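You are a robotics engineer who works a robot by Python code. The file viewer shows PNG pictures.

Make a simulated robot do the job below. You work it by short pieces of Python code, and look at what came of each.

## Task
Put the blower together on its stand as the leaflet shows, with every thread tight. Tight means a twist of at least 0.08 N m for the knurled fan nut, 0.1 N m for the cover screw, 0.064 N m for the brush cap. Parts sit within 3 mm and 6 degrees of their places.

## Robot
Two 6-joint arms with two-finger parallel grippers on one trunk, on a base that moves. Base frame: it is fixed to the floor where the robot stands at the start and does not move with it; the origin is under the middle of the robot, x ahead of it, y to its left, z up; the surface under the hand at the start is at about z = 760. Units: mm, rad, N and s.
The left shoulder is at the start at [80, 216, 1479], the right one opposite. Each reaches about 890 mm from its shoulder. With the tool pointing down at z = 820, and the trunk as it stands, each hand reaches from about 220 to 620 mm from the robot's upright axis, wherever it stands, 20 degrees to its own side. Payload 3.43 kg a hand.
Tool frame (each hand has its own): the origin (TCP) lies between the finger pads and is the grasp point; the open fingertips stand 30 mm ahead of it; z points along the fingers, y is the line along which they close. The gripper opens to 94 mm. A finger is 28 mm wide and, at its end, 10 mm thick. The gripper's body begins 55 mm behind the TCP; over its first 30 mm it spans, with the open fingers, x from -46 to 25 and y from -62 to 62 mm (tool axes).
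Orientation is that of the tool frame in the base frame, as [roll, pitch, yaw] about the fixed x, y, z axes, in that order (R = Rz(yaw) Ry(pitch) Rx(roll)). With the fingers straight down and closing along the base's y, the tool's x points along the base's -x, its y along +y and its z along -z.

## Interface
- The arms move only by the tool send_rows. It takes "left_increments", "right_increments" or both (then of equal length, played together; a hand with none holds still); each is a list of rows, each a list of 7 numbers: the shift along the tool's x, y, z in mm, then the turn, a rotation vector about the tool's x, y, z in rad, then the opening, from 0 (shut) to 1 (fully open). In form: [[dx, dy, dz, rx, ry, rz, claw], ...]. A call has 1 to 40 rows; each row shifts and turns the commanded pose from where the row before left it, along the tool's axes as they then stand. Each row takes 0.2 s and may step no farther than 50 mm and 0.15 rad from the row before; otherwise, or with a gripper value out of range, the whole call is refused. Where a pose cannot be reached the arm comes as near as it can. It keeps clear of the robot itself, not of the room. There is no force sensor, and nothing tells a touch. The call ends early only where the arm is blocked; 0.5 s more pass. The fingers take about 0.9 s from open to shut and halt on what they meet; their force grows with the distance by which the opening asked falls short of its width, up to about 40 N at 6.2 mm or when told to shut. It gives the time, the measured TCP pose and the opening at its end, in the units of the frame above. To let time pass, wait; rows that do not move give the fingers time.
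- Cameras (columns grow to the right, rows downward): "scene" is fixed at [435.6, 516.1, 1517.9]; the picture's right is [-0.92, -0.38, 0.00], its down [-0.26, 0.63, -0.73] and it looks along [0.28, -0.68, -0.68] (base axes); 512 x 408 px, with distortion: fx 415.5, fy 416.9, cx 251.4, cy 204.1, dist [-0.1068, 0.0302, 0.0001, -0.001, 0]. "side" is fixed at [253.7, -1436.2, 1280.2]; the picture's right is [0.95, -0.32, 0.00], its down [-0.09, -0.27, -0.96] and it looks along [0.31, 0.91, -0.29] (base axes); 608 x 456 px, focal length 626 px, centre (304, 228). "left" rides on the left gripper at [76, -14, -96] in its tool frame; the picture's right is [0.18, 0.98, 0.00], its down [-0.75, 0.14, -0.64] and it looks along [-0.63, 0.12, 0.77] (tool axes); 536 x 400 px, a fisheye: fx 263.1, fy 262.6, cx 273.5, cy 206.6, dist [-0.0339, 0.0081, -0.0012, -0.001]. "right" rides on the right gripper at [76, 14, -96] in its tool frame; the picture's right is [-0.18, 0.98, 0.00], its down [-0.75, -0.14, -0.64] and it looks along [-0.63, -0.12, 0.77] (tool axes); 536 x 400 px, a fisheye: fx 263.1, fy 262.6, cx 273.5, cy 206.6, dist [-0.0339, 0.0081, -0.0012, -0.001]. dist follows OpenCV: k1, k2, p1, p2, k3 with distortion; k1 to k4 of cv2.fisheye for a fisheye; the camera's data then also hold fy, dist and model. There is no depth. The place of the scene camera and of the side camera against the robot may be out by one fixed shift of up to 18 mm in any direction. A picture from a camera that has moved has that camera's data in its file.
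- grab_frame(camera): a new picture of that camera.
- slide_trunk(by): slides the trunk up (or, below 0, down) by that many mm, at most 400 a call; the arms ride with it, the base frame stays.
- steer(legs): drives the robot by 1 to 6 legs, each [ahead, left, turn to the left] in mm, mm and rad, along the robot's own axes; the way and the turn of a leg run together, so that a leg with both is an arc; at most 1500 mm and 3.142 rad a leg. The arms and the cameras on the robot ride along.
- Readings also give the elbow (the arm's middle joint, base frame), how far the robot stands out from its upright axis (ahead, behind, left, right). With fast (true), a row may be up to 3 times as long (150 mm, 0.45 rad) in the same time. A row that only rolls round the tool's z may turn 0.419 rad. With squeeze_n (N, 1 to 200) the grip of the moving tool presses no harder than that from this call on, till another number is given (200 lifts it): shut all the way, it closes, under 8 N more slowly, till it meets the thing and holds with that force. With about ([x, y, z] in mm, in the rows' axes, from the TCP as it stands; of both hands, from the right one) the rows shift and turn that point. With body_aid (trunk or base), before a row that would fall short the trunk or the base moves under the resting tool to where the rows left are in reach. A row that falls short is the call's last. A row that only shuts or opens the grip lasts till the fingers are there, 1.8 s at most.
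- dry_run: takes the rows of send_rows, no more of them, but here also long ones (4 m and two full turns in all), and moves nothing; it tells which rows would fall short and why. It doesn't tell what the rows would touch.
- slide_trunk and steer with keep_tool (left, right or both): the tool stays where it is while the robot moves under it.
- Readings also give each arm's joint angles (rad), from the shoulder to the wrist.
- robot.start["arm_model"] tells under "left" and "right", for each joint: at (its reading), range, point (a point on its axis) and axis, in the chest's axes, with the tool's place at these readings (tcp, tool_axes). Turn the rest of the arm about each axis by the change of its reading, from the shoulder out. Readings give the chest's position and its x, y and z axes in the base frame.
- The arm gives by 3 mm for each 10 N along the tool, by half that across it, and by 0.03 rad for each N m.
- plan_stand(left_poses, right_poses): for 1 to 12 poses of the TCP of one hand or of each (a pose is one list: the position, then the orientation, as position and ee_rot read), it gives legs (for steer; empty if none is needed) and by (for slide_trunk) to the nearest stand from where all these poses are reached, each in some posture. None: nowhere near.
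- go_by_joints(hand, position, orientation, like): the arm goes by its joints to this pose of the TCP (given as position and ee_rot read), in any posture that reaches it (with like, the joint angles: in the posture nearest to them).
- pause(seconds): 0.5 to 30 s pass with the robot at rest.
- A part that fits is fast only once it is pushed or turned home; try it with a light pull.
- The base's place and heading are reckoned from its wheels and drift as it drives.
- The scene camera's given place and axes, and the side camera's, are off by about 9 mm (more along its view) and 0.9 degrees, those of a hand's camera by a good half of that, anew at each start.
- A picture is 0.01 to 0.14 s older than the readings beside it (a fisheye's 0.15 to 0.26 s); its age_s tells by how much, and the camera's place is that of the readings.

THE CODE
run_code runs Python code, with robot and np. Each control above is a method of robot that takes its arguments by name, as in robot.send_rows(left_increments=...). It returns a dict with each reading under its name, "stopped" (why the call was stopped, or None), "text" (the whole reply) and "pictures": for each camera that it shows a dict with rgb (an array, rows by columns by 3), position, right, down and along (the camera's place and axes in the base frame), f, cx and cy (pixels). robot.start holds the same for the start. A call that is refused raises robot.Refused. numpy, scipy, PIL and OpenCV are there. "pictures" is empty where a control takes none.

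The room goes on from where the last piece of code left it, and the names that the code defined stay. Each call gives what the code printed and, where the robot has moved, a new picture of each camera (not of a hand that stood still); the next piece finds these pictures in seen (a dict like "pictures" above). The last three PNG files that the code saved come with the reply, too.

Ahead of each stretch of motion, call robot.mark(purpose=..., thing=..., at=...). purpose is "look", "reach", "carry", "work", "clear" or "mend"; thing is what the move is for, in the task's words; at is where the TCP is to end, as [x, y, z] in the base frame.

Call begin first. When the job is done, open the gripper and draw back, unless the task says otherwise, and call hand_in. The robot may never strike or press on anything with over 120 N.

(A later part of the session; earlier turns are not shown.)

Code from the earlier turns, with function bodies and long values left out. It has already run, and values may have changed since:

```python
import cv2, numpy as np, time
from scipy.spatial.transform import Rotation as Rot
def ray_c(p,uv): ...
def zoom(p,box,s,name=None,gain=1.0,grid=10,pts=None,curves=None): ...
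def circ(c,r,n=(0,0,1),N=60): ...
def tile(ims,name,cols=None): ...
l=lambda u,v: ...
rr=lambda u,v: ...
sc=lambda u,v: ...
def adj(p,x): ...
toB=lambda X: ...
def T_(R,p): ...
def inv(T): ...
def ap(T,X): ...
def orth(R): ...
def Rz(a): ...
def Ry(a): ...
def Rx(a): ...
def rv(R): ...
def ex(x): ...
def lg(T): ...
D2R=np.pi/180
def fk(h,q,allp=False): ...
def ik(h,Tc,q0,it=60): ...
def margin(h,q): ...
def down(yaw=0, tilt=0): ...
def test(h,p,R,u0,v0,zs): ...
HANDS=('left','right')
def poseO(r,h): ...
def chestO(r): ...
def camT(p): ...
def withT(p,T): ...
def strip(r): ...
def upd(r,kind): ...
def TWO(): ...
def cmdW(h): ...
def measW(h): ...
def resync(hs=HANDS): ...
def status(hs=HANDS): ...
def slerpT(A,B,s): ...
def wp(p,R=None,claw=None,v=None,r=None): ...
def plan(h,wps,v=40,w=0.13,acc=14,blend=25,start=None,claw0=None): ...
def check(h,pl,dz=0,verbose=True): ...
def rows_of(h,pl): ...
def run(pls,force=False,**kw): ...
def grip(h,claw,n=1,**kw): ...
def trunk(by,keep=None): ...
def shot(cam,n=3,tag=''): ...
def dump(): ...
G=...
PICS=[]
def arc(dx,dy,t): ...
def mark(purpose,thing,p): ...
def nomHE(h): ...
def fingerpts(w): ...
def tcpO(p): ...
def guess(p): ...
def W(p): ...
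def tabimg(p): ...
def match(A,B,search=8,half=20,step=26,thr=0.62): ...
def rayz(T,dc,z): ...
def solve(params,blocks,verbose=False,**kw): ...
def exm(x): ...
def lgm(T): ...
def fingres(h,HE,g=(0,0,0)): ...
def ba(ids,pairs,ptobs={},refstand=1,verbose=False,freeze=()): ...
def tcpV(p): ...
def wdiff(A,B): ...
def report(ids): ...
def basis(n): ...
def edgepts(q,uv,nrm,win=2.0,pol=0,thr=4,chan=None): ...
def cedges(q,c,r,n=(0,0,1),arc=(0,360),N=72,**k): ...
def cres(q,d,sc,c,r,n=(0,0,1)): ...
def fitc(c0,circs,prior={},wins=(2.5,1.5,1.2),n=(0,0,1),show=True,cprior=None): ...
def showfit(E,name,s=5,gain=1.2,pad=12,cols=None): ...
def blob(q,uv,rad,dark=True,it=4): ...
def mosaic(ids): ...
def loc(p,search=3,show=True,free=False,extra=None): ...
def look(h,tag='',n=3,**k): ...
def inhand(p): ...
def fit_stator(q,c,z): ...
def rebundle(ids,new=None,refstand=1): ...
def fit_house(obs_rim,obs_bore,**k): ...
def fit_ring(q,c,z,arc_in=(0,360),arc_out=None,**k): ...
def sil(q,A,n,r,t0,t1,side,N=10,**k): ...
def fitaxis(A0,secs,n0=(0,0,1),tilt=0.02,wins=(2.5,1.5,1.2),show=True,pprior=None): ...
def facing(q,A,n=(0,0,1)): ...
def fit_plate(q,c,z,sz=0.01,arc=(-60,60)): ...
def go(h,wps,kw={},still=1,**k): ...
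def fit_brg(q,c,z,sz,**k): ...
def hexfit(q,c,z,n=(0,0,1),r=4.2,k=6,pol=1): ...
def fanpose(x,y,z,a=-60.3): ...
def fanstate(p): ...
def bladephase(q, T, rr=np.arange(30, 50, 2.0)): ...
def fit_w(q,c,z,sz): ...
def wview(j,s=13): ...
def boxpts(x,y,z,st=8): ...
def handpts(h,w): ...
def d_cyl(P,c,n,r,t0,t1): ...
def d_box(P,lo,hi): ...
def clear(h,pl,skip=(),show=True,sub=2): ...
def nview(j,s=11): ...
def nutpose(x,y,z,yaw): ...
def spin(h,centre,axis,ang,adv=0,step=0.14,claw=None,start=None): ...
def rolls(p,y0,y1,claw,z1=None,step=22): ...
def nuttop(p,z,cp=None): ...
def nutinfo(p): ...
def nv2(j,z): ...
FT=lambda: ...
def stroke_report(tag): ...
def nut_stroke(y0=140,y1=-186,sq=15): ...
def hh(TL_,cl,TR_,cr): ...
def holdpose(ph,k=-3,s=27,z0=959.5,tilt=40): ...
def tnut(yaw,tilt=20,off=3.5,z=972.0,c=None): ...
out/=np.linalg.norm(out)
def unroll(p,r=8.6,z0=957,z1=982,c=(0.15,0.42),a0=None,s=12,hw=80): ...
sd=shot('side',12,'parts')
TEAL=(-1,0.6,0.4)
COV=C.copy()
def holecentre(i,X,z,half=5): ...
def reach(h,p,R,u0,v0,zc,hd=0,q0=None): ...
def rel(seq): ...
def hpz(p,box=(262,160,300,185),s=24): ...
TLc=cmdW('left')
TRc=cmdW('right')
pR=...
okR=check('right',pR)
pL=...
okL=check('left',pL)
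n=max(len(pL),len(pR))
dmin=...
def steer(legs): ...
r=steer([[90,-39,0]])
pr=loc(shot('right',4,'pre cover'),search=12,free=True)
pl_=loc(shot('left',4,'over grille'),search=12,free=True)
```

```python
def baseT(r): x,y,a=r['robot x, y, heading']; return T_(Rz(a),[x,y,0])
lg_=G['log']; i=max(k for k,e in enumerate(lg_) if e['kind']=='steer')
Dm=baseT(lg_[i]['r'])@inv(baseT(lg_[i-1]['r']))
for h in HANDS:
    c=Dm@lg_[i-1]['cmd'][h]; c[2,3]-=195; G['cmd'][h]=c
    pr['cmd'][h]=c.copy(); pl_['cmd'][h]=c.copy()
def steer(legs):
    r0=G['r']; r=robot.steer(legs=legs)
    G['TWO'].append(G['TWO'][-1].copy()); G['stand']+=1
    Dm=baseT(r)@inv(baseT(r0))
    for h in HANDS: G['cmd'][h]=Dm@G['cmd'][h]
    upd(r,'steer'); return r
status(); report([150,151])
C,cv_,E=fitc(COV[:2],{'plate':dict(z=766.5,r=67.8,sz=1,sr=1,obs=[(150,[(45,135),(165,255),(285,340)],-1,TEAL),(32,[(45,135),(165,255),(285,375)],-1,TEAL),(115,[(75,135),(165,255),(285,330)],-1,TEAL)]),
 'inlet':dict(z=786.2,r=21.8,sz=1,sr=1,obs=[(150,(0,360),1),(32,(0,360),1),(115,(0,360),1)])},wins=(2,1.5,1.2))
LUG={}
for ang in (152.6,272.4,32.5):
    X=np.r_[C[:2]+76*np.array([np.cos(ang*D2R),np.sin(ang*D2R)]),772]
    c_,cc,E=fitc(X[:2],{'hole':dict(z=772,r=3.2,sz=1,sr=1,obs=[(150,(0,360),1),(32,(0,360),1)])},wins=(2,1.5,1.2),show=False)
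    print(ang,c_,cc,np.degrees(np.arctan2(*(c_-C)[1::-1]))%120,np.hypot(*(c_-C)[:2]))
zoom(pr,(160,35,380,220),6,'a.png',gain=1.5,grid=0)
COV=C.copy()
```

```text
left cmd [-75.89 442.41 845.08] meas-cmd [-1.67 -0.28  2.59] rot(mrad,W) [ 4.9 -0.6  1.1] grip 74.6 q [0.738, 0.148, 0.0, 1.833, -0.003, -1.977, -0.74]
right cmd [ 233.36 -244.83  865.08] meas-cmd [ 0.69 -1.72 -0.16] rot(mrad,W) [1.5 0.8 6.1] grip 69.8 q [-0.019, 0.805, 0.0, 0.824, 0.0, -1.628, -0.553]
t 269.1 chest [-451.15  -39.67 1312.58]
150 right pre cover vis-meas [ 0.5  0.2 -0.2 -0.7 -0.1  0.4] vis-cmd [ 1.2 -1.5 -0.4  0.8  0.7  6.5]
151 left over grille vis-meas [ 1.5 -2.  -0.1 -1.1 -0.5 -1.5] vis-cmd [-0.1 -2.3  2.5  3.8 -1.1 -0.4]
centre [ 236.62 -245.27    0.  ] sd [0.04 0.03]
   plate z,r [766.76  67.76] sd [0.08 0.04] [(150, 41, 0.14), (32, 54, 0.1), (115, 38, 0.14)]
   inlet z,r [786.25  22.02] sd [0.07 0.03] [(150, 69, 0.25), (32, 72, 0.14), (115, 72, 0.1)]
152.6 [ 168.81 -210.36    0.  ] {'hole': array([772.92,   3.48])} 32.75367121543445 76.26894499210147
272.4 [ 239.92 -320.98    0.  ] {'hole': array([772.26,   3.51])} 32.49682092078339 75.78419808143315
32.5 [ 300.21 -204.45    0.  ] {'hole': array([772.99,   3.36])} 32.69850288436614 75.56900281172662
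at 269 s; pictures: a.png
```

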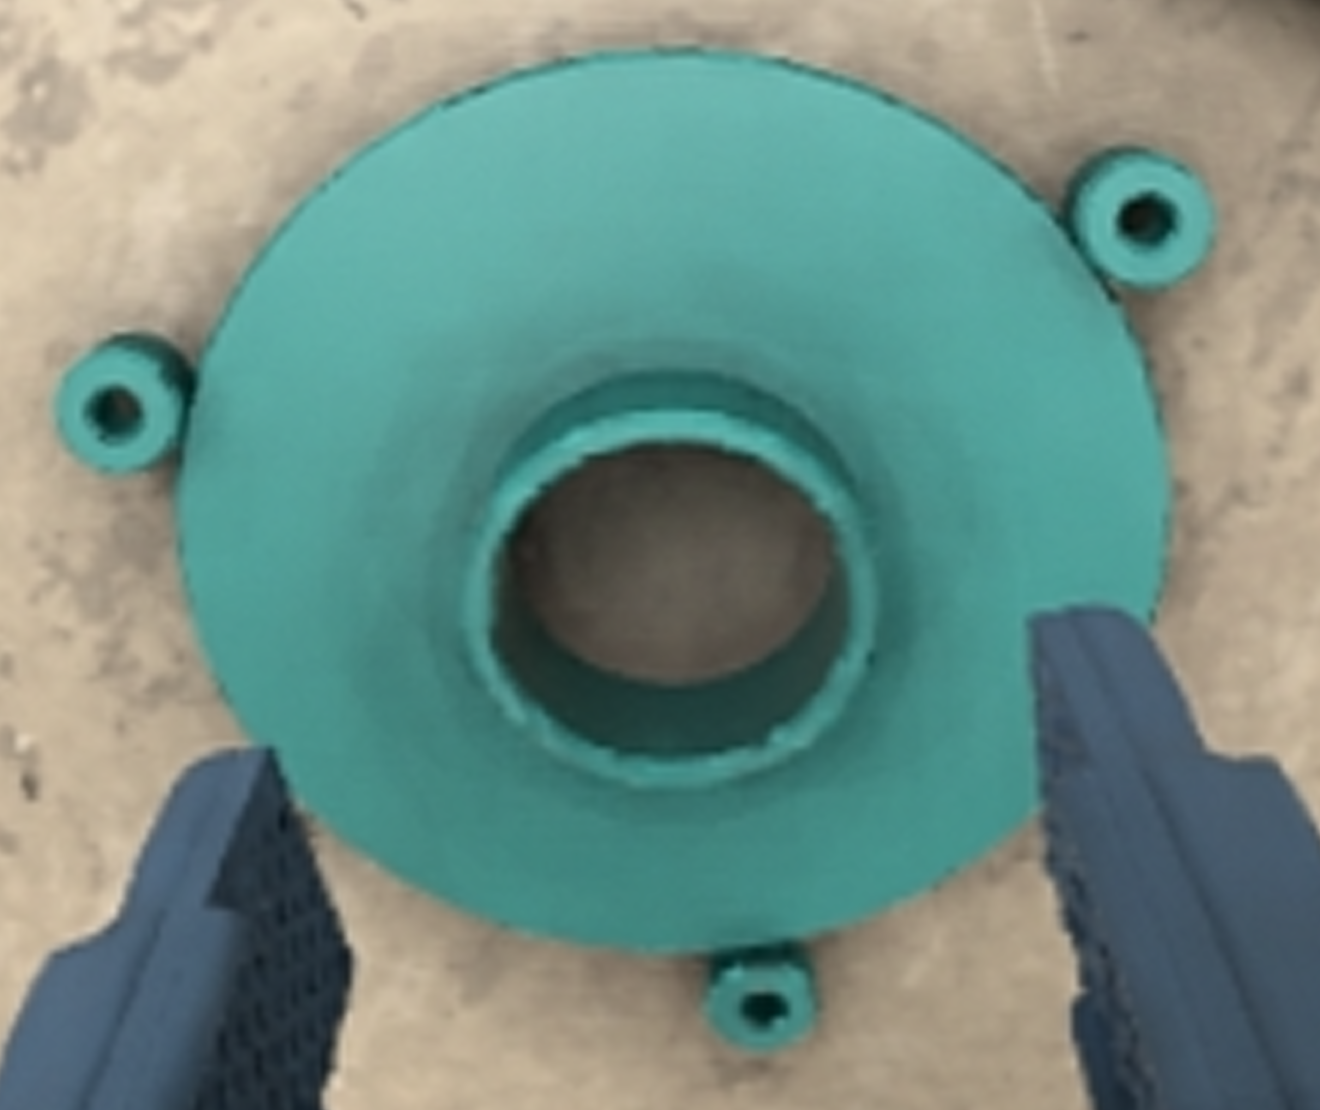

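```python
G['TWO'][-1]=T_(np.eye(3),[1.5,-1.4,0])@G['TWO'][-1]
def offs(p): return wdiff(tcpV(p),G['TWO'][p['stand']]@p['cmd'][p['cam']])
def aim(T,o): # command that should land on T given offset o (mm, mrad)
    return T_(Rot.from_rotvec(-np.array(o[3:])*1e-3).as_matrix()@T[:3,:3],T[:3,3]-o[:3])
print(offs(pr))
Tg=aim(T_(down(32.65),[COV[0],COV[1],799.8]),offs(pr)*[1,1,1,.5,.5,.7])
mark('reach','cover',Tg[:3,3])
go('right',[wp(Tg[:3,3]+[0,0,25],Tg[:3,:3],0.68),wp(Tg[:3,3],v=12)],v=25,still=0)
grip('right',0,1,squeeze_n=22); grip('right',0,2)
status(['right']); p1=look('right','cover held')
def covfit(p,T=None,zp=766.8,arcs=[(45,135),(165,255),(285,340)],ang=32.65,show=True,c0=None):
    q=W(p) if T is None else T
    return fitc(c0,{'plate':dict(z=zp,r=67.76,sz=0.05,sr=0.05,obs=[(q,arcs,-1,TEAL)])},wins=(2.5,1.5,1.2),show=show)
zoom(p1,(110,0,430,220),5,'a.png',gain=1.5,grid=0)
```

```text
[-0.28 -0.09 -0.38  0.82  0.7   6.48]
right cmd [ 236.9  -245.19  800.18] meas-cmd [ 0.06 -1.98 -0.77] rot(mrad,W) [-0.3  0.9  4. ] grip 51.6 q [-0.021, 0.913, 0.0, 0.408, 0.0, -1.323, -0.55]
t 272.5 chest [-449.76  -42.59 1311.28]
pic 152 right n 103 rms 0.08 sd [0.12 0.11 0.06] tcp [ 236.21 -244.93  799.69] vis-meas [-0.7  2.2  0.3 -0.1  0.9  0.2] vis-cmd [-0.7  0.3 -0.5 -0.4  1.8  4.2]
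at 273 s; pictures: scene, right, side, a.png
```

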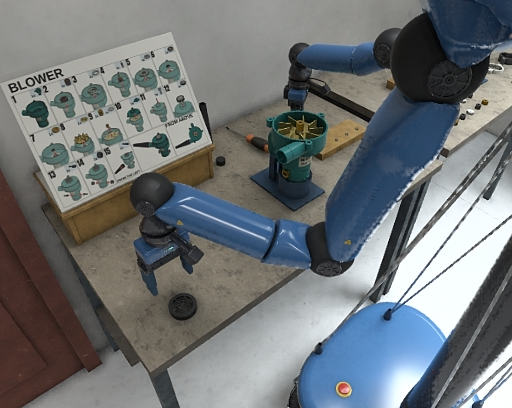

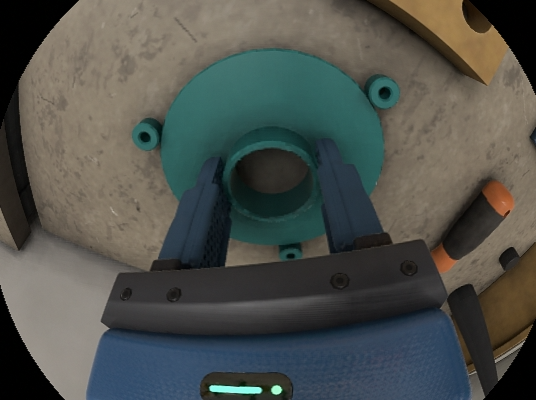

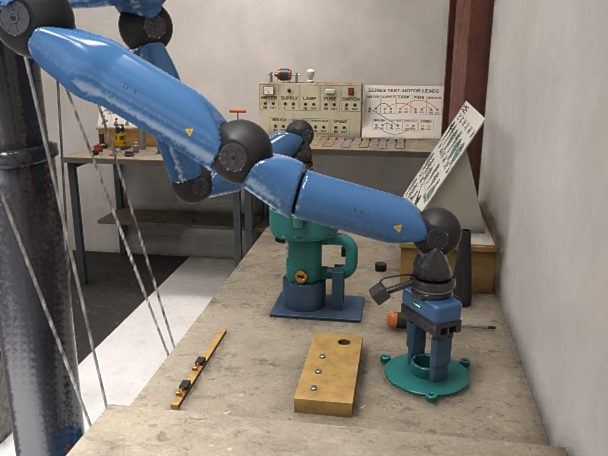

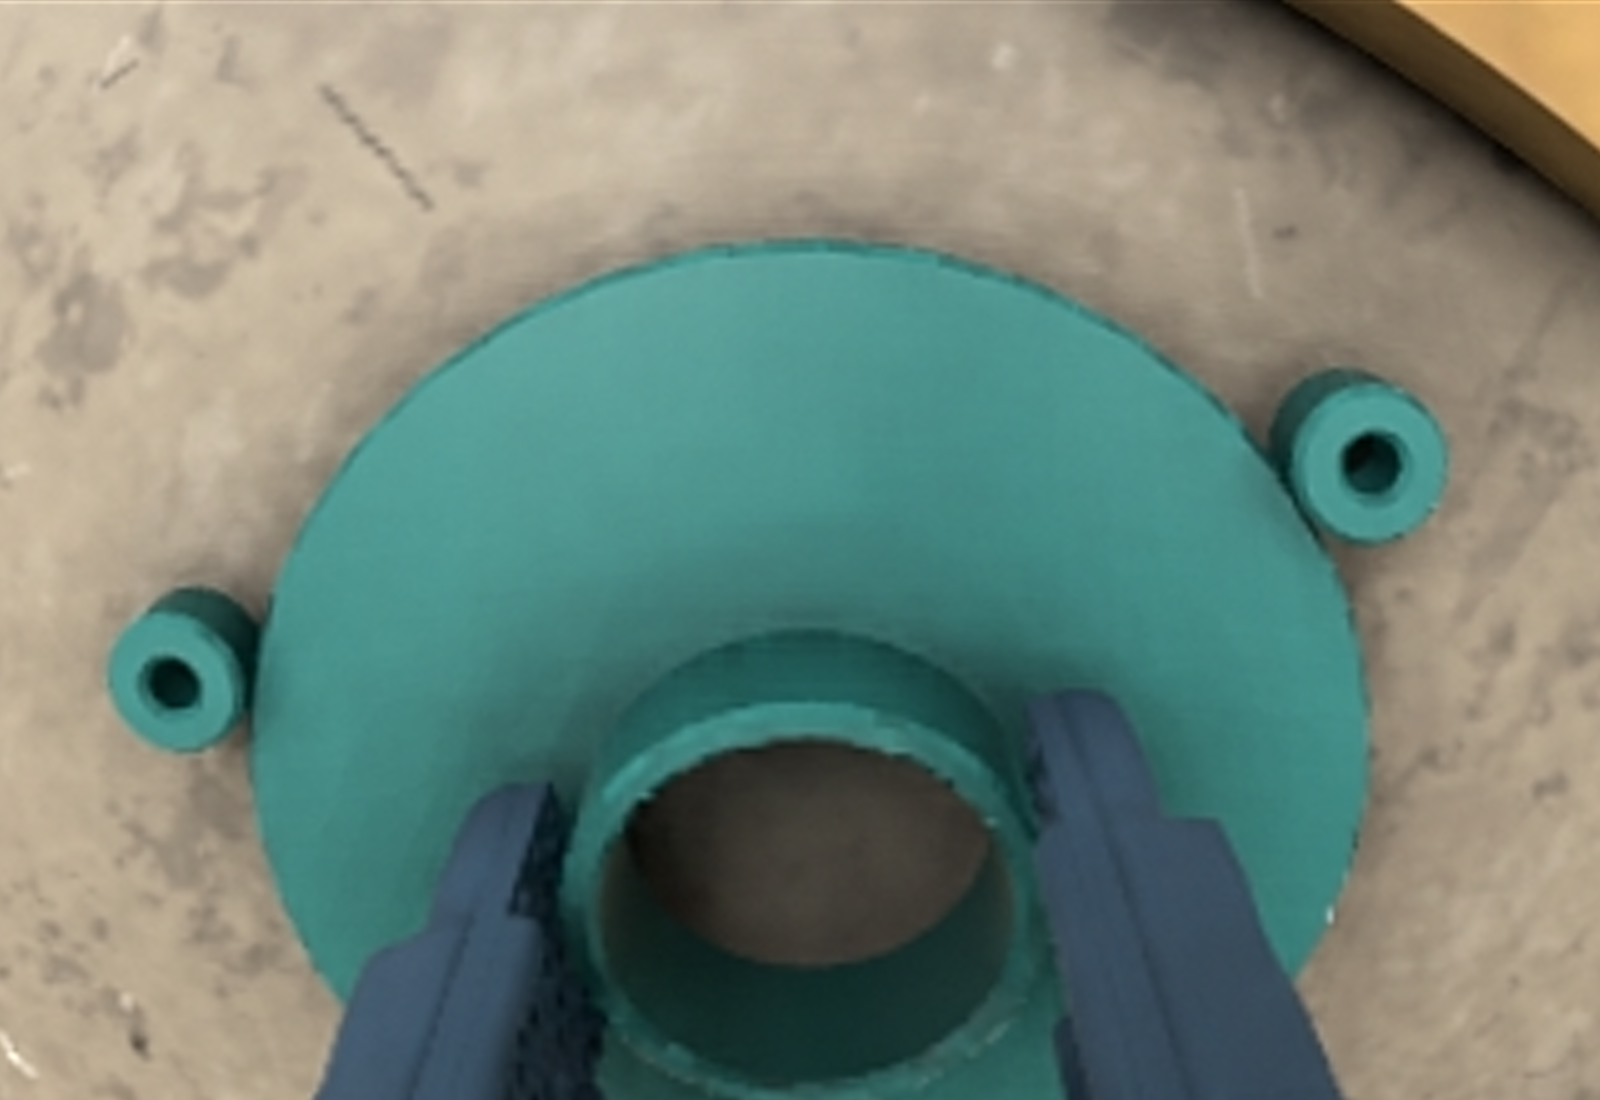

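```python
def fitpose(qs,T0,circs,sig=(2,2,2,20,20,40),wins=(2.5,1.5,1.2),show=True):
    """circs: list of (centre,r,arc,pol,chan[,normal]) in the object frame"""
    x=np.zeros(6); qs=qs if isinstance(qs,list) else [qs]
    for win in wins:
        T=T0@exm(x); bl=[(['x'],lambda x:x/np.array(sig),0)]; E=[]
        for q in qs:
            qq=withT(q,inv(T)@camT(q))
            for cc in circs:
                c,r,arc,pol,chan=cc[:5]; n=cc[5] if len(cc)>5 else (0,0,1); c=np.array(c,float)
                uv,sc=cedges(qq,c,r,n,arc,N=(72 if r>10 else 36),win=win,pol=pol,chan=chan)
                if len(uv)<3: continue
                dc=ray_c(q,uv)
                def f(x,q=q,dc=dc,sc=sc,c=c,r=r,n=n):
                    Tc=inv(T0@exm(x))@camT(q); return cres({'position':Tc[:3,3]},dc@Tc[:3,:3].T,sc,c,r,n)/0.25
                bl.append((['x'],f,1.5)); E.append(('c',q,uv,f))
        o,sd=solve({'x':x},bl); x=o['x']
    T=T0@exm(x)
    if show: print('pose',T[:3,3],'dx',x,'sd',sd['x'],[(len(e[2]),round(float(np.median(abs(e[3](x))))*0.25,2)) for e in E])
    return T,E
# cover frame: origin on the axis at the plate's top, x toward a lug
pol_=lambda a,r,z:(r*np.cos(a*D2R),r*np.sin(a*D2R),z)
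COVM=[((0,0,0),67.76,[(135,225),(255,285),(75,105)],-1,TEAL),((0,0,19.5),22.0,[(125,235),(-55,55)],1,None)]+[(pol_(a,76,6.0),3.45,(0,360),1,None) for a in (0,120,240)]
Tc,E=fitpose(W(p1),T_(Rz(32.65*D2R),[COV[0],COV[1],766.8]),COVM,sig=(2,2,.3,3,3,40)); showfit(E,'a.png',s=6,gain=1.5)
CIH=inv(tcpV(p1))@Tc; print(CIH)
mark('carry','cover',[0,0,1030])
trunk(195)
TCOV=T_(Rz(29.6*D2R),[0.1,0.1,976])
Tt=aim(TCOV@inv(CIH),offs(p1)); print(Tt)
pl=plan('right',[wp([190,-195,1045],Tt[:3,:3]),wp(Tt[:3,3]+[0,0,36]),wp(Tt[:3,3]+[0,0,15],v=12)],v=40,blend=25); assert check('right',pl)
run({'right':pl+[pl[-1]]*2}); status(['right'])
p2=look('right','cover over housing')
Tc2,E=fitpose(W(p2),tcpV(p2)@CIH,COVM); print(wdiff(Tc2,TCOV))
zoom(p2,(110,0,430,280),5,'b.png',gain=1.5,grid=0)
```

```text
pose [ 236.46 -244.63  766.36] dx [ 0.21  0.63 -0.44  2.97 -2.68 -0.12] sd [0.03 0.03 0.04 1.43 0.68 0.58] [(30, 0.25), (39, 0.35), (36, 0.31), (34, 0.15), (32, 0.22)]
[[-1.    0.    0.   -0.43]
 [ 0.    1.   -0.    0.12]
 [-0.   -0.   -1.   33.33]
 [ 0.    0.    0.    1.  ]]
[[  -0.87   -0.49   -0.      0.55]
 [  -0.49    0.87   -0.     -0.32]
 [   0.     -0.     -1.   1009.82]
 [   0.      0.      0.      1.  ]]
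right rows 14 worst margin,joint,row (np.float64(0.064), 5, 10) err 0.0 end q [-0.61  0.29  0.    1.6  -0.   -1.88  0.09]
right cmd [   0.55   -0.32 1024.82] meas-cmd [-0.81 -2.55 -1.21] rot(mrad,W) [-0.9  5.5  4.1] grip 0.0 q [-0.606, 0.281, 0.0, 1.6, 0.002, -1.89, 0.087]
t 279.1 chest [-449.9   -40.67 1504.98]
pic 153 right n 482 rms 0.1 sd [0.07 0.11 0.04] tcp [  -1.87   -1.29 1025.14] vis-meas [-1.6  1.6  1.5  1.2  0.8  0.5] vis-cmd [-2.4 -1.   0.3  0.3  6.4  4.6]
pose [ -1.27  -1.38 991.28] dx [  0.31  -0.49  -0.53 -32.6    3.6  -26.41] sd [0.06 0.11 0.12 8.09 1.43 3.15] [(11, 0.24), (4, 0.7), (8, 0.26), (9, 0.49), (15, 0.39)]
[ -1.37  -1.48  15.28 -29.5   -8.43 -26.01]
at 279 s; pictures: scene, right, left, side, a.png, b.png
```

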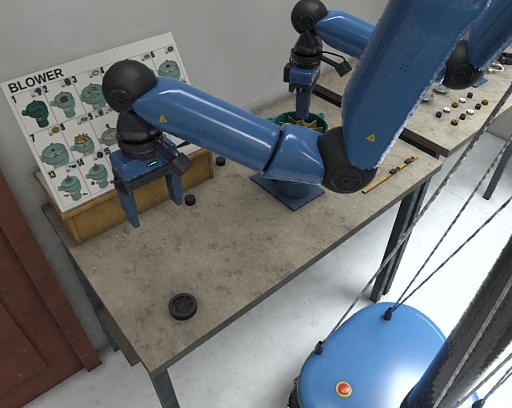

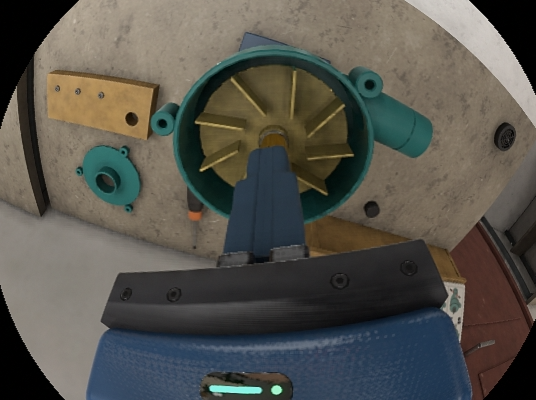

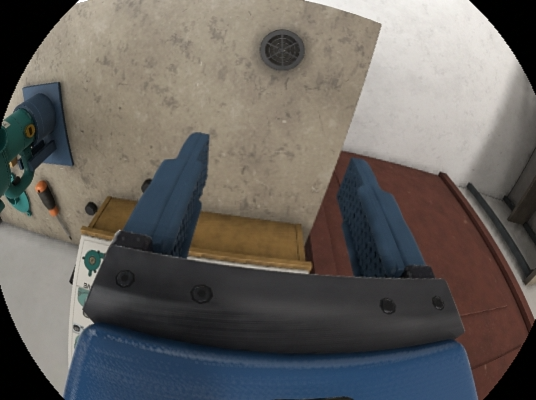

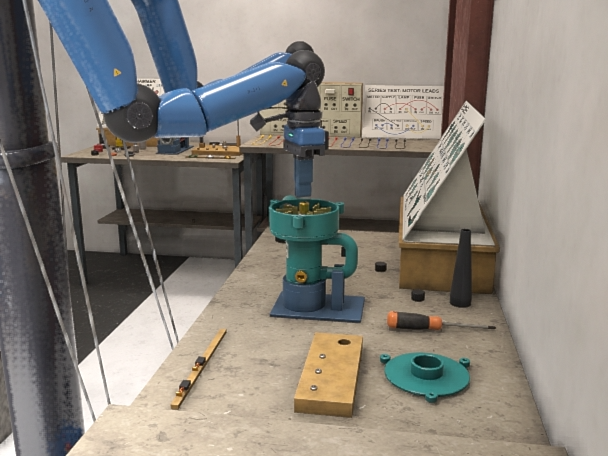

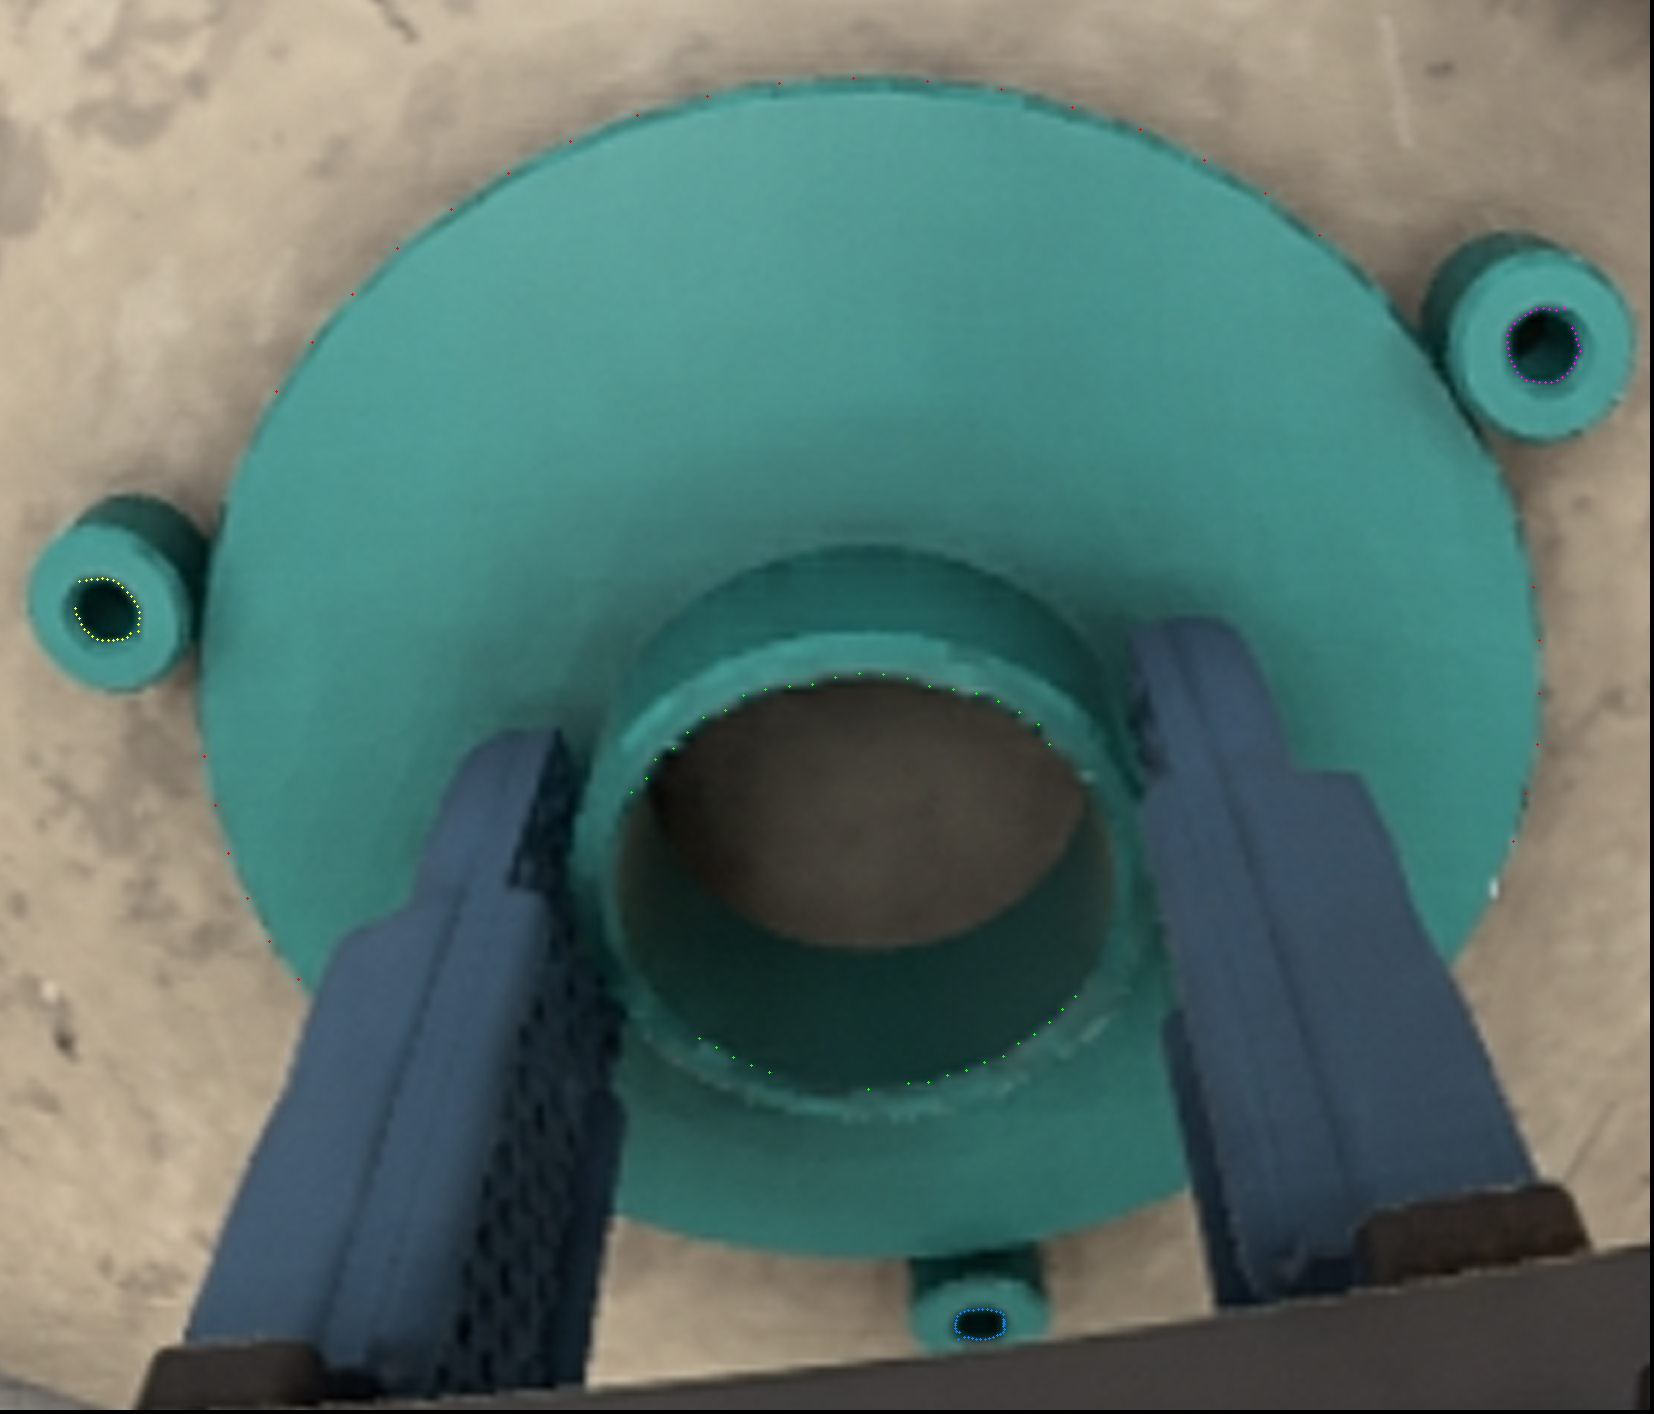

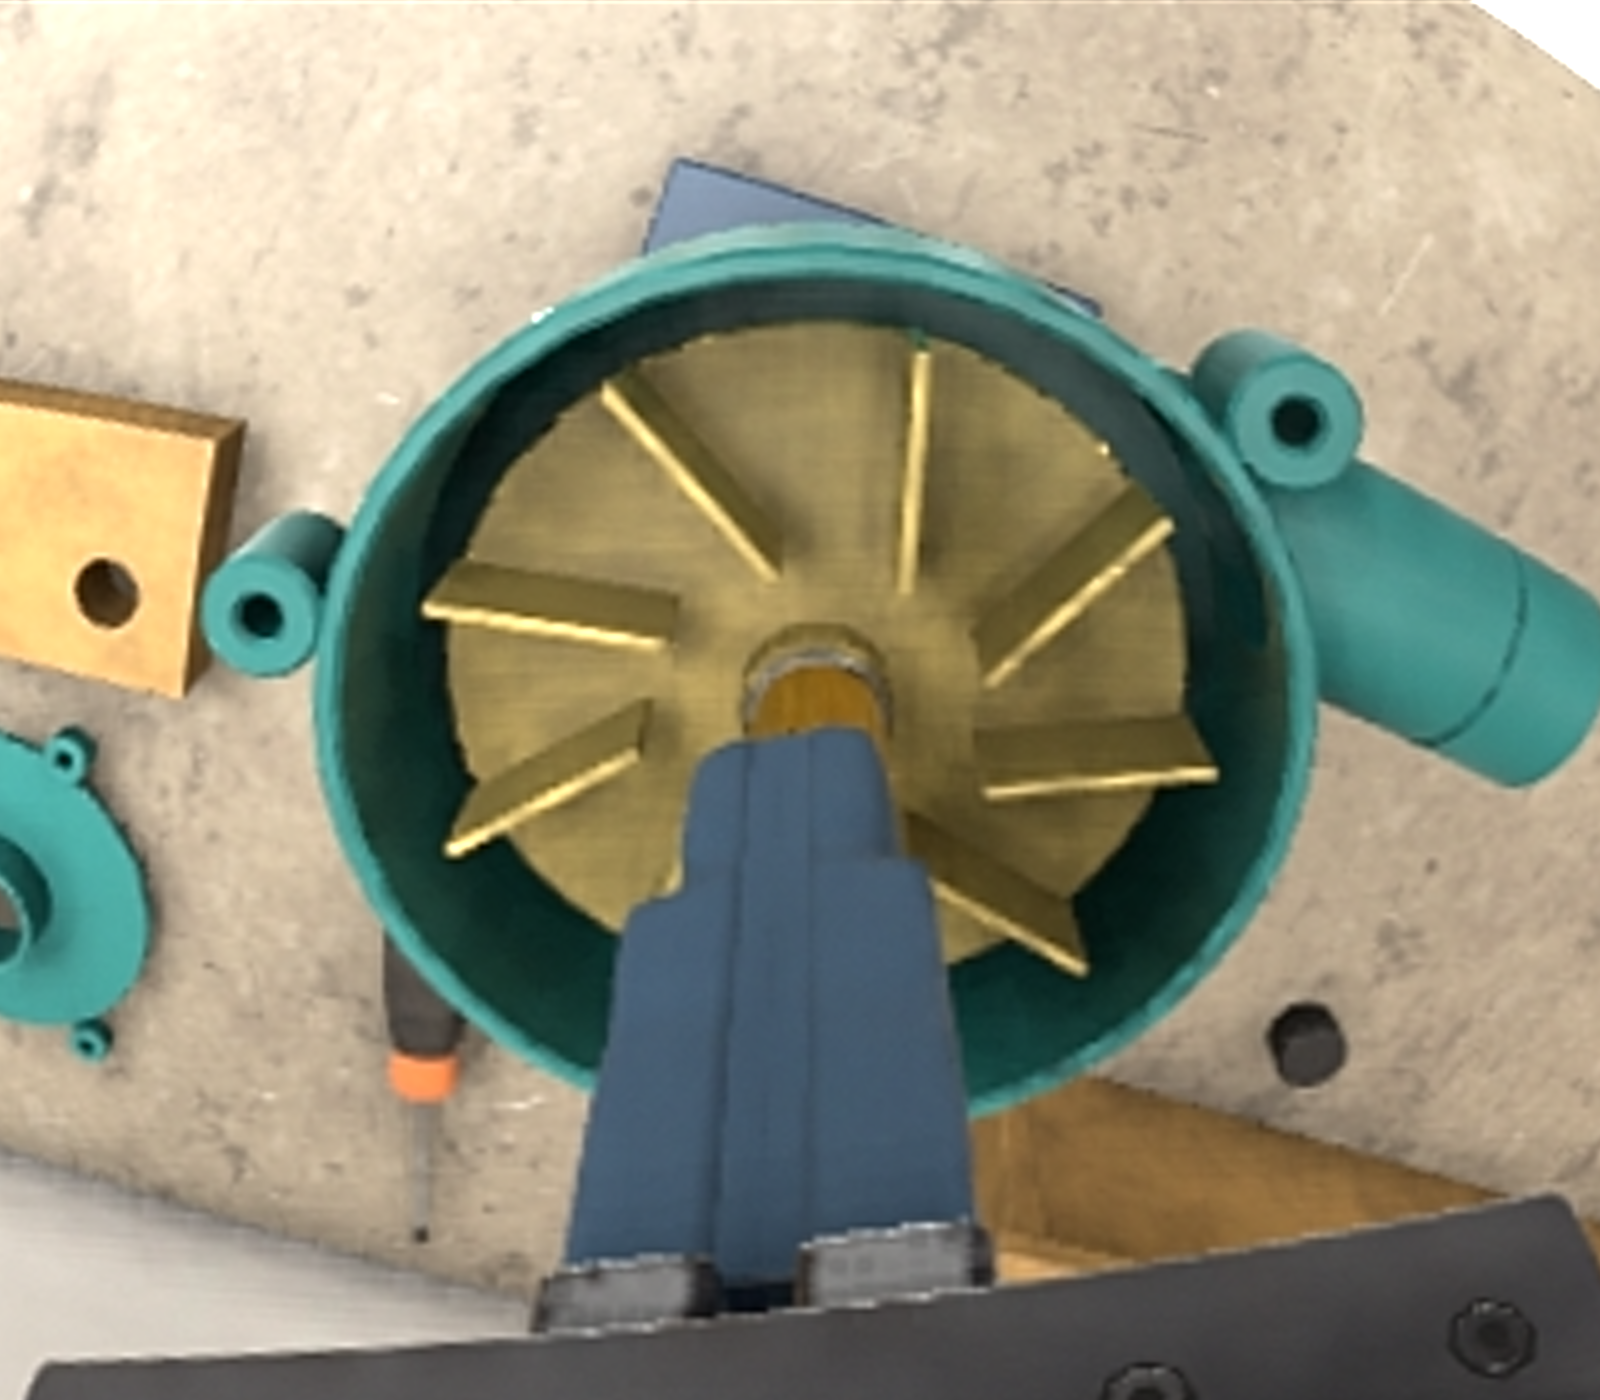

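```python
for e in G['log'][-7:]: print(e['kind'],e['r']['time_s'],e['r']['right_grip_width'],e['claw'],e['r']['right_position'],e['r']['stopped'])
print(G['log'][-2]['r']['text'][:600])
Tc3,E=fitpose(W(p2),Tc,[((0,0,0),67.76,[(15,105),(135,225),(255,345)],-1,TEAL),((0,0,19.5),22.0,(0,360),1,None)]+[(pol_(a,76,6.0),3.45,(0,360),1,None) for a in (0,120,240)],sig=(10,10,.3,3,3,100),wins=(4,2.5,1.5,1.2))
print(wdiff(Tc3,Tc)); showfit(E,'a.png',s=10,gain=1.5)
sd2=shot('side',8,'cover left'); tile([zoom(sd,(375,340,485,410),8,grid=0,gain=1.2),zoom(sd2,(375,340,485,410),8,grid=0,gain=1.2)],'b.png')
k=[i for i,e in enumerate(G['log']) if abs(e['r']['time_s']-PICS[63]['r']['time_s'])<0.05][0]
for e in G['log'][k-2:k+4]: print(e['kind'],e['r']['time_s'],e['r']['left_grip_width'],e['claw'],e['r']['left_position'])
print([(e['r']['time_s'],e['r']['left_grip_width'],e['r']['right_grip_width'],e['claw']) for e in G['log'] if e['kind']=='trunk'])
```

```text
trunk 268.1 69.8 {'left': np.float64(0.8), 'right': np.float64(0.75)} [729.4, -645.4, 864.7] None
rows 269.1 69.8 {'left': np.float64(0.8), 'right': np.float64(0.75)} [729.7, -645.5, 864.3] None
rows 270.6 63.8 {'left': np.float64(0.8), 'right': np.float64(0.68)} [732.4, -644.3, 801.0] None
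rows 272.0 51.5 {'left': np.float64(0.8), 'right': 0} [731.2, -645.4, 798.8] None
rows 272.5 51.6 {'left': np.float64(0.8), 'right': 0} [731.3, -645.4, 798.8] None
trunk 275.5 13.4 {'left': np.float64(0.8), 'right': 0} [731.2, -645.8, 994.3] None
rows 279.1 0.0 {'left': np.float64(0.8), 'right': np.float64(0.0)} [634.3, -319.2, 1023.3] None
time_s: 275.5
left_position: [773.3, 108.8, 1040.3]
left_ee_rot: [3.136, 0.0, 2.657]
left_grip_width: 74.6
left_joint angles: [0.737, 0.148, 0.0, 1.838, -0.003, -1.984, -0.74]
left_elbow: [473.3, 31.8, 1152.7]
right_position: [731.2, -645.8, 994.3]
right_ee_rot: [3.141, 0.0, -3.054]
right_grip_width: 13.4
right_joint angles: [-0.021, 0.897, 0.0, 0.443, 0.0, -1.34, -0.552]
right_elbow: [461.1, -508.8, 1308.1]
trunk travel left (down, up): [-838.0, 2.0]
robot x, y, heading: [217.9, -143.9, -0.487]
stands out: [735.0, 409.0, 536.0, 372.0]
chest position: [218.8, -145.1, 1504.9]
chest axes: [[0.88
pose [ 236.88 -244.89  766.39] dx [ 0.22 -0.45  0.03 -4.74 -0.74  2.77] sd [0.11 0.25 0.24 1.35 1.43 1.24] [(54, 0.12), (72, 0.1), (36, 0.09), (36, 0.11), (36, 0.11)]
[ 0.43 -0.26  0.03 -3.59 -3.19  2.76]
trunk 102.7 10.9 {'left': np.float64(0.10999999999999999), 'right': np.float64(0.2)} [913.4, 50.7, 831.8]
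rows 104.2 9.0 {'left': np.float64(0.09), 'right': np.float64(0.2)} [923.1, 49.4, 797.5]
rows 105.0 0.9 {'left': 0.0, 'right': np.float64(0.2)} [923.2, 49.3, 797.2]
rows 109.5 0.0 {'left': np.float64(0.0), 'right': np.float64(0.2)} [649.5, -351.7, 1010.0]
rows 113.1 16.9 {'left': np.float64(0.18), 'right': np.float64(0.2)} [894.0, 18.7, 849.9]
trunk 114.2 16.9 {'left': np.float64(0.18), 'right': np.float64(0.2)} [893.3, 19.7, 820.2]
[(3.8, 94.1, 93.9, {'left': 1.0, 'right': 1.0}), (102.7, 10.9, 18.5, {'left': np.float64(0.10999999999999999), 'right': np.float64(0.2)}), (114.2, 16.9, 18.5, {'left': np.float64(0.18), 'right': np.float64(0.2)}), (120.6, 20.5, 18.5, {'left': 0.0, 'right': np.float64(0.2)}), (268.1, 74.6, 69.8, {'left': np.float64(0.8), 'right': np.float64(0.75)}), (275.5, 74.6, 13.4, {'left': np.float64(0.8), 'right': 0})]
at 279 s; pictures: a.png, b.png
```

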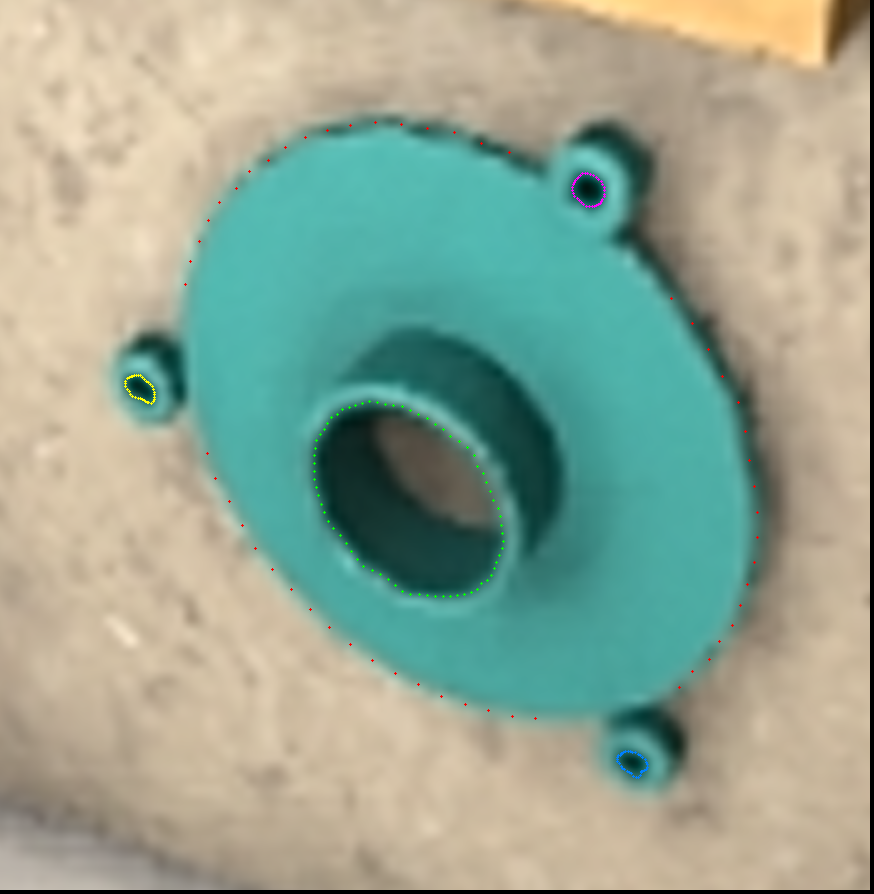

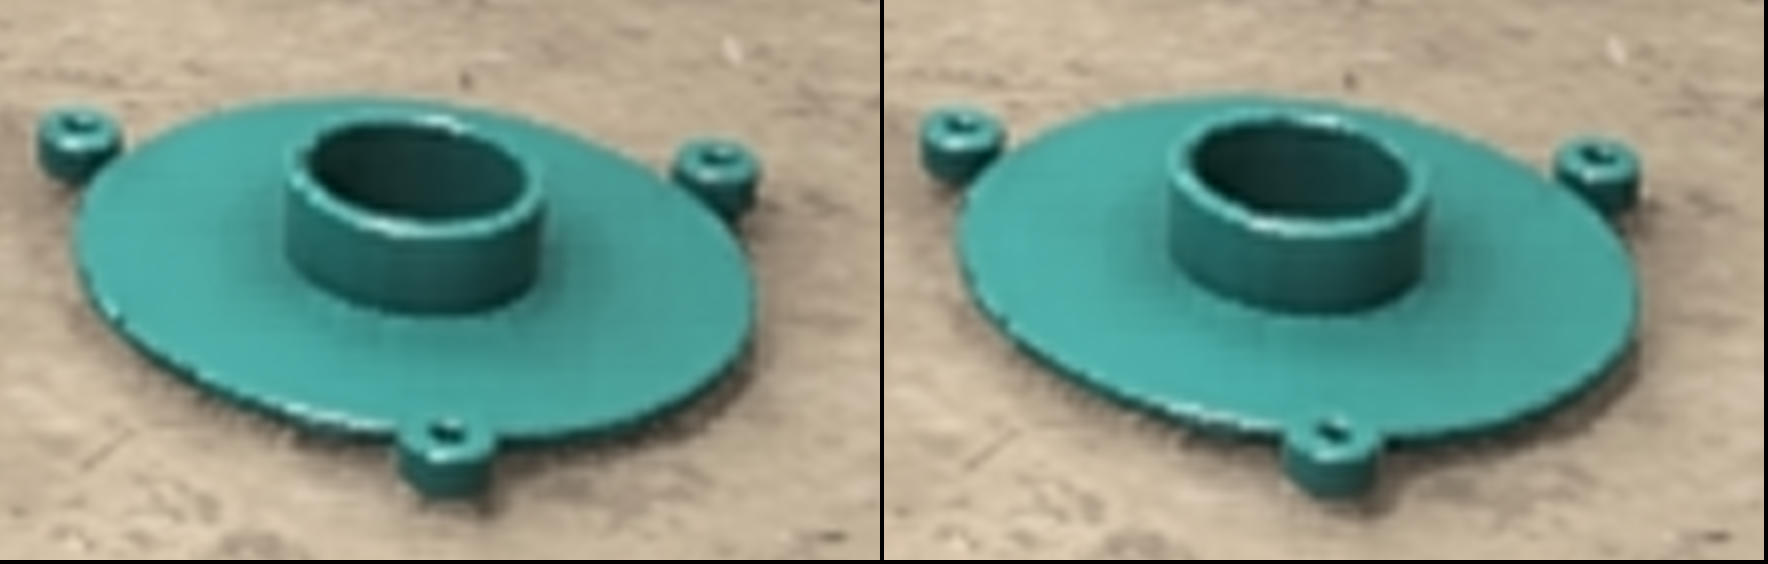

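```python
mark('mend','cover (slipped out of the grip)',[236.6,-245,800])
Tg=aim(T_(down(32.7),[236.6,-244.9,798.3]),offs(p1))
go('right',[wp([40,-40,1040],claw=0.2),wp(Tg[:3,3]+[0,0,235],Tg[:3,:3],0.68)],v=45,still=0)
trunk(-195)
go('right',[wp(Tg[:3,3],v=14)],still=0)
grip('right',0,1,squeeze_n=200); grip('right',0,2)
status(['right']); p1=look('right','cover held 2')
Tc,E=fitpose(W(p1),Tc,COVM,sig=(2,2,.3,3,3,40)); CIH=inv(tcpV(p1))@Tc; print(lg(CIH)[:3])
go('right',[wp(Tg[:3,3]+[0,0,8],v=6)],still=2)
def covinhand(p,T0):
    T,E=fitpose(inhand(p),T0,COVM,sig=(5,5,5,100,100,100),wins=(4,2.5,1.5,1.2),show=False); print('in hand',wdiff(T,T0).round(2),'grip',G['r']['right_grip_width'],'t',G['r']['time_s']); return T
CIH=covinhand(p1,CIH)
p3=look('right','cover lifted'); covinhand(p3,CIH)
grip('right',0,5); p4=look('right','cover lifted +1s'); covinhand(p4,CIH)
```

```text
right cmd [ 237.29 -245.15  798.79] meas-cmd [1.33 0.44 1.42] rot(mrad,W) [-3.   3.5 10.8] grip 51.1 q [-0.023, 0.939, 0.0, 0.349, 0.0, -1.292, -0.555]
t 287.9 chest [-450.36  -41.44 1311.88]
pic 155 right n 101 rms 0.07 sd [0.12 0.11 0.07] tcp [ 237.17 -244.2   799.  ] vis-meas [-1.4  0.5 -1.2  1.8  0.5 -1.5] vis-cmd [-0.1  1.   0.2 -1.2  4.   9.3]
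pose [ 236.42 -244.55  766.35] dx [ 0.01  0.09 -0.02  2.44  1.02  6.77] sd [0.03 0.03 0.04 1.3  0.66 0.55] [(29, 0.13), (44, 0.24), (36, 0.28), (32, 0.19), (32, 0.19)]
[ 0.75  0.1  32.65]
in hand [ 0.    0.   -0.01 -0.9  -0.02 -0.33] grip 51.1 t 288.8
pic 156 right n 107 rms 0.1 sd [0.12 0.12 0.07] tcp [ 236.4  -244.01  806.29] vis-meas [-1.2  1.1 -0.5  0.3 -0.  -1.1] vis-cmd [-0.9  1.1 -0.5 -1.1  4.6  9.7]
in hand [ 0.04 -0.06 -0.05 -1.85  0.21 -1.25] grip 51.1 t 288.8
pic 157 right n 108 rms 0.1 sd [0.12 0.12 0.07] tcp [ 236.75 -244.24  806.74] vis-meas [-0.9  1.  -0.2  1.8  0.9 -1.3] vis-cmd [-0.5  0.9 -0.  -1.3  4.4  9.5]
in hand [ 0.03 -0.04 -0.01 -1.54 -0.13 -1.22] grip 51.1 t 289.9
at 290 s; pictures: scene, right, left, side
```

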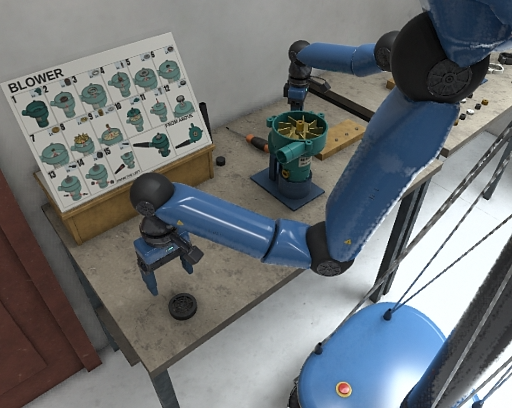

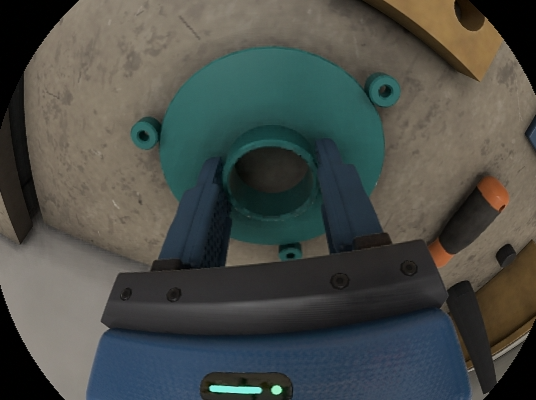

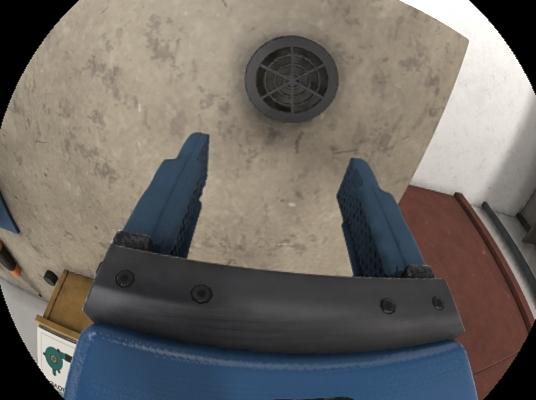

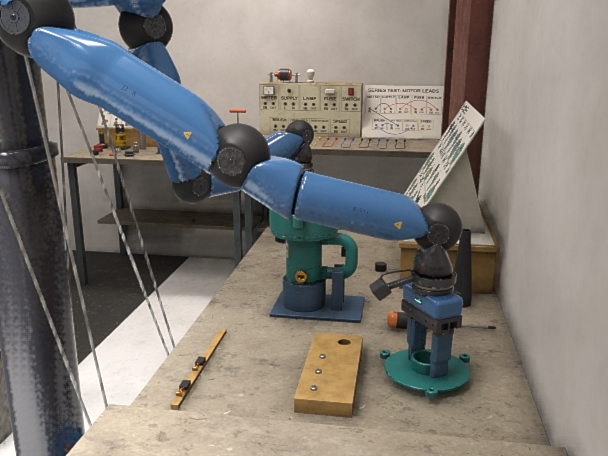

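```python
mark('carry','cover',[0,0,1025])
trunk(10)
p5=look('right','cover trunk +10'); T5=covinhand(p5,CIH)
if abs(wdiff(T5,CIH)[:3]).max()<0.3 and G['r']['right_grip_width']<51.3:
    trunk(185)
    p6=look('right','cover trunk up'); T6=covinhand(p6,CIH)
status(['right'])
```

```text
pic 158 right n 114 rms 0.09 sd [0.12 0.12 0.07] tcp [ 236.96 -243.91  816.11] vis-meas [ 1.   1.1 -1.2  0.3 -1.  -1.4] vis-cmd [-0.3  1.2 -0.7 -1.   3.6  9.4]
in hand [ 0.05 -0.04 -0.03  0.34  0.37 -0.56] grip 51.1 t 290.6
pic 159 right n 198 rms 0.12 sd [0.13 0.22 0.15] tcp [ 236.2  -243.6  1001.92] vis-meas [-1.4  1.8  0.2  0.5 -0.7 -1.2] vis-cmd [-1.   1.4  0.1 -0.9  3.9  9.6]
in hand [  0.11  -0.34   0.03 -16.49  -0.57  -6.75] grip 51.1 t 293.6
right cmd [ 237.17 -245.02 1001.79] meas-cmd [ 0.4  -0.38 -0.08] rot(mrad,W) [-1.4  4.6 10.8] grip 51.1 q [-0.023, 0.881, 0.0, 0.499, -0.002, -1.384, -0.555]
t 293.6 chest [-449.21  -41.78 1505.28]
at 294 s; pictures: scene, right, left, side
```

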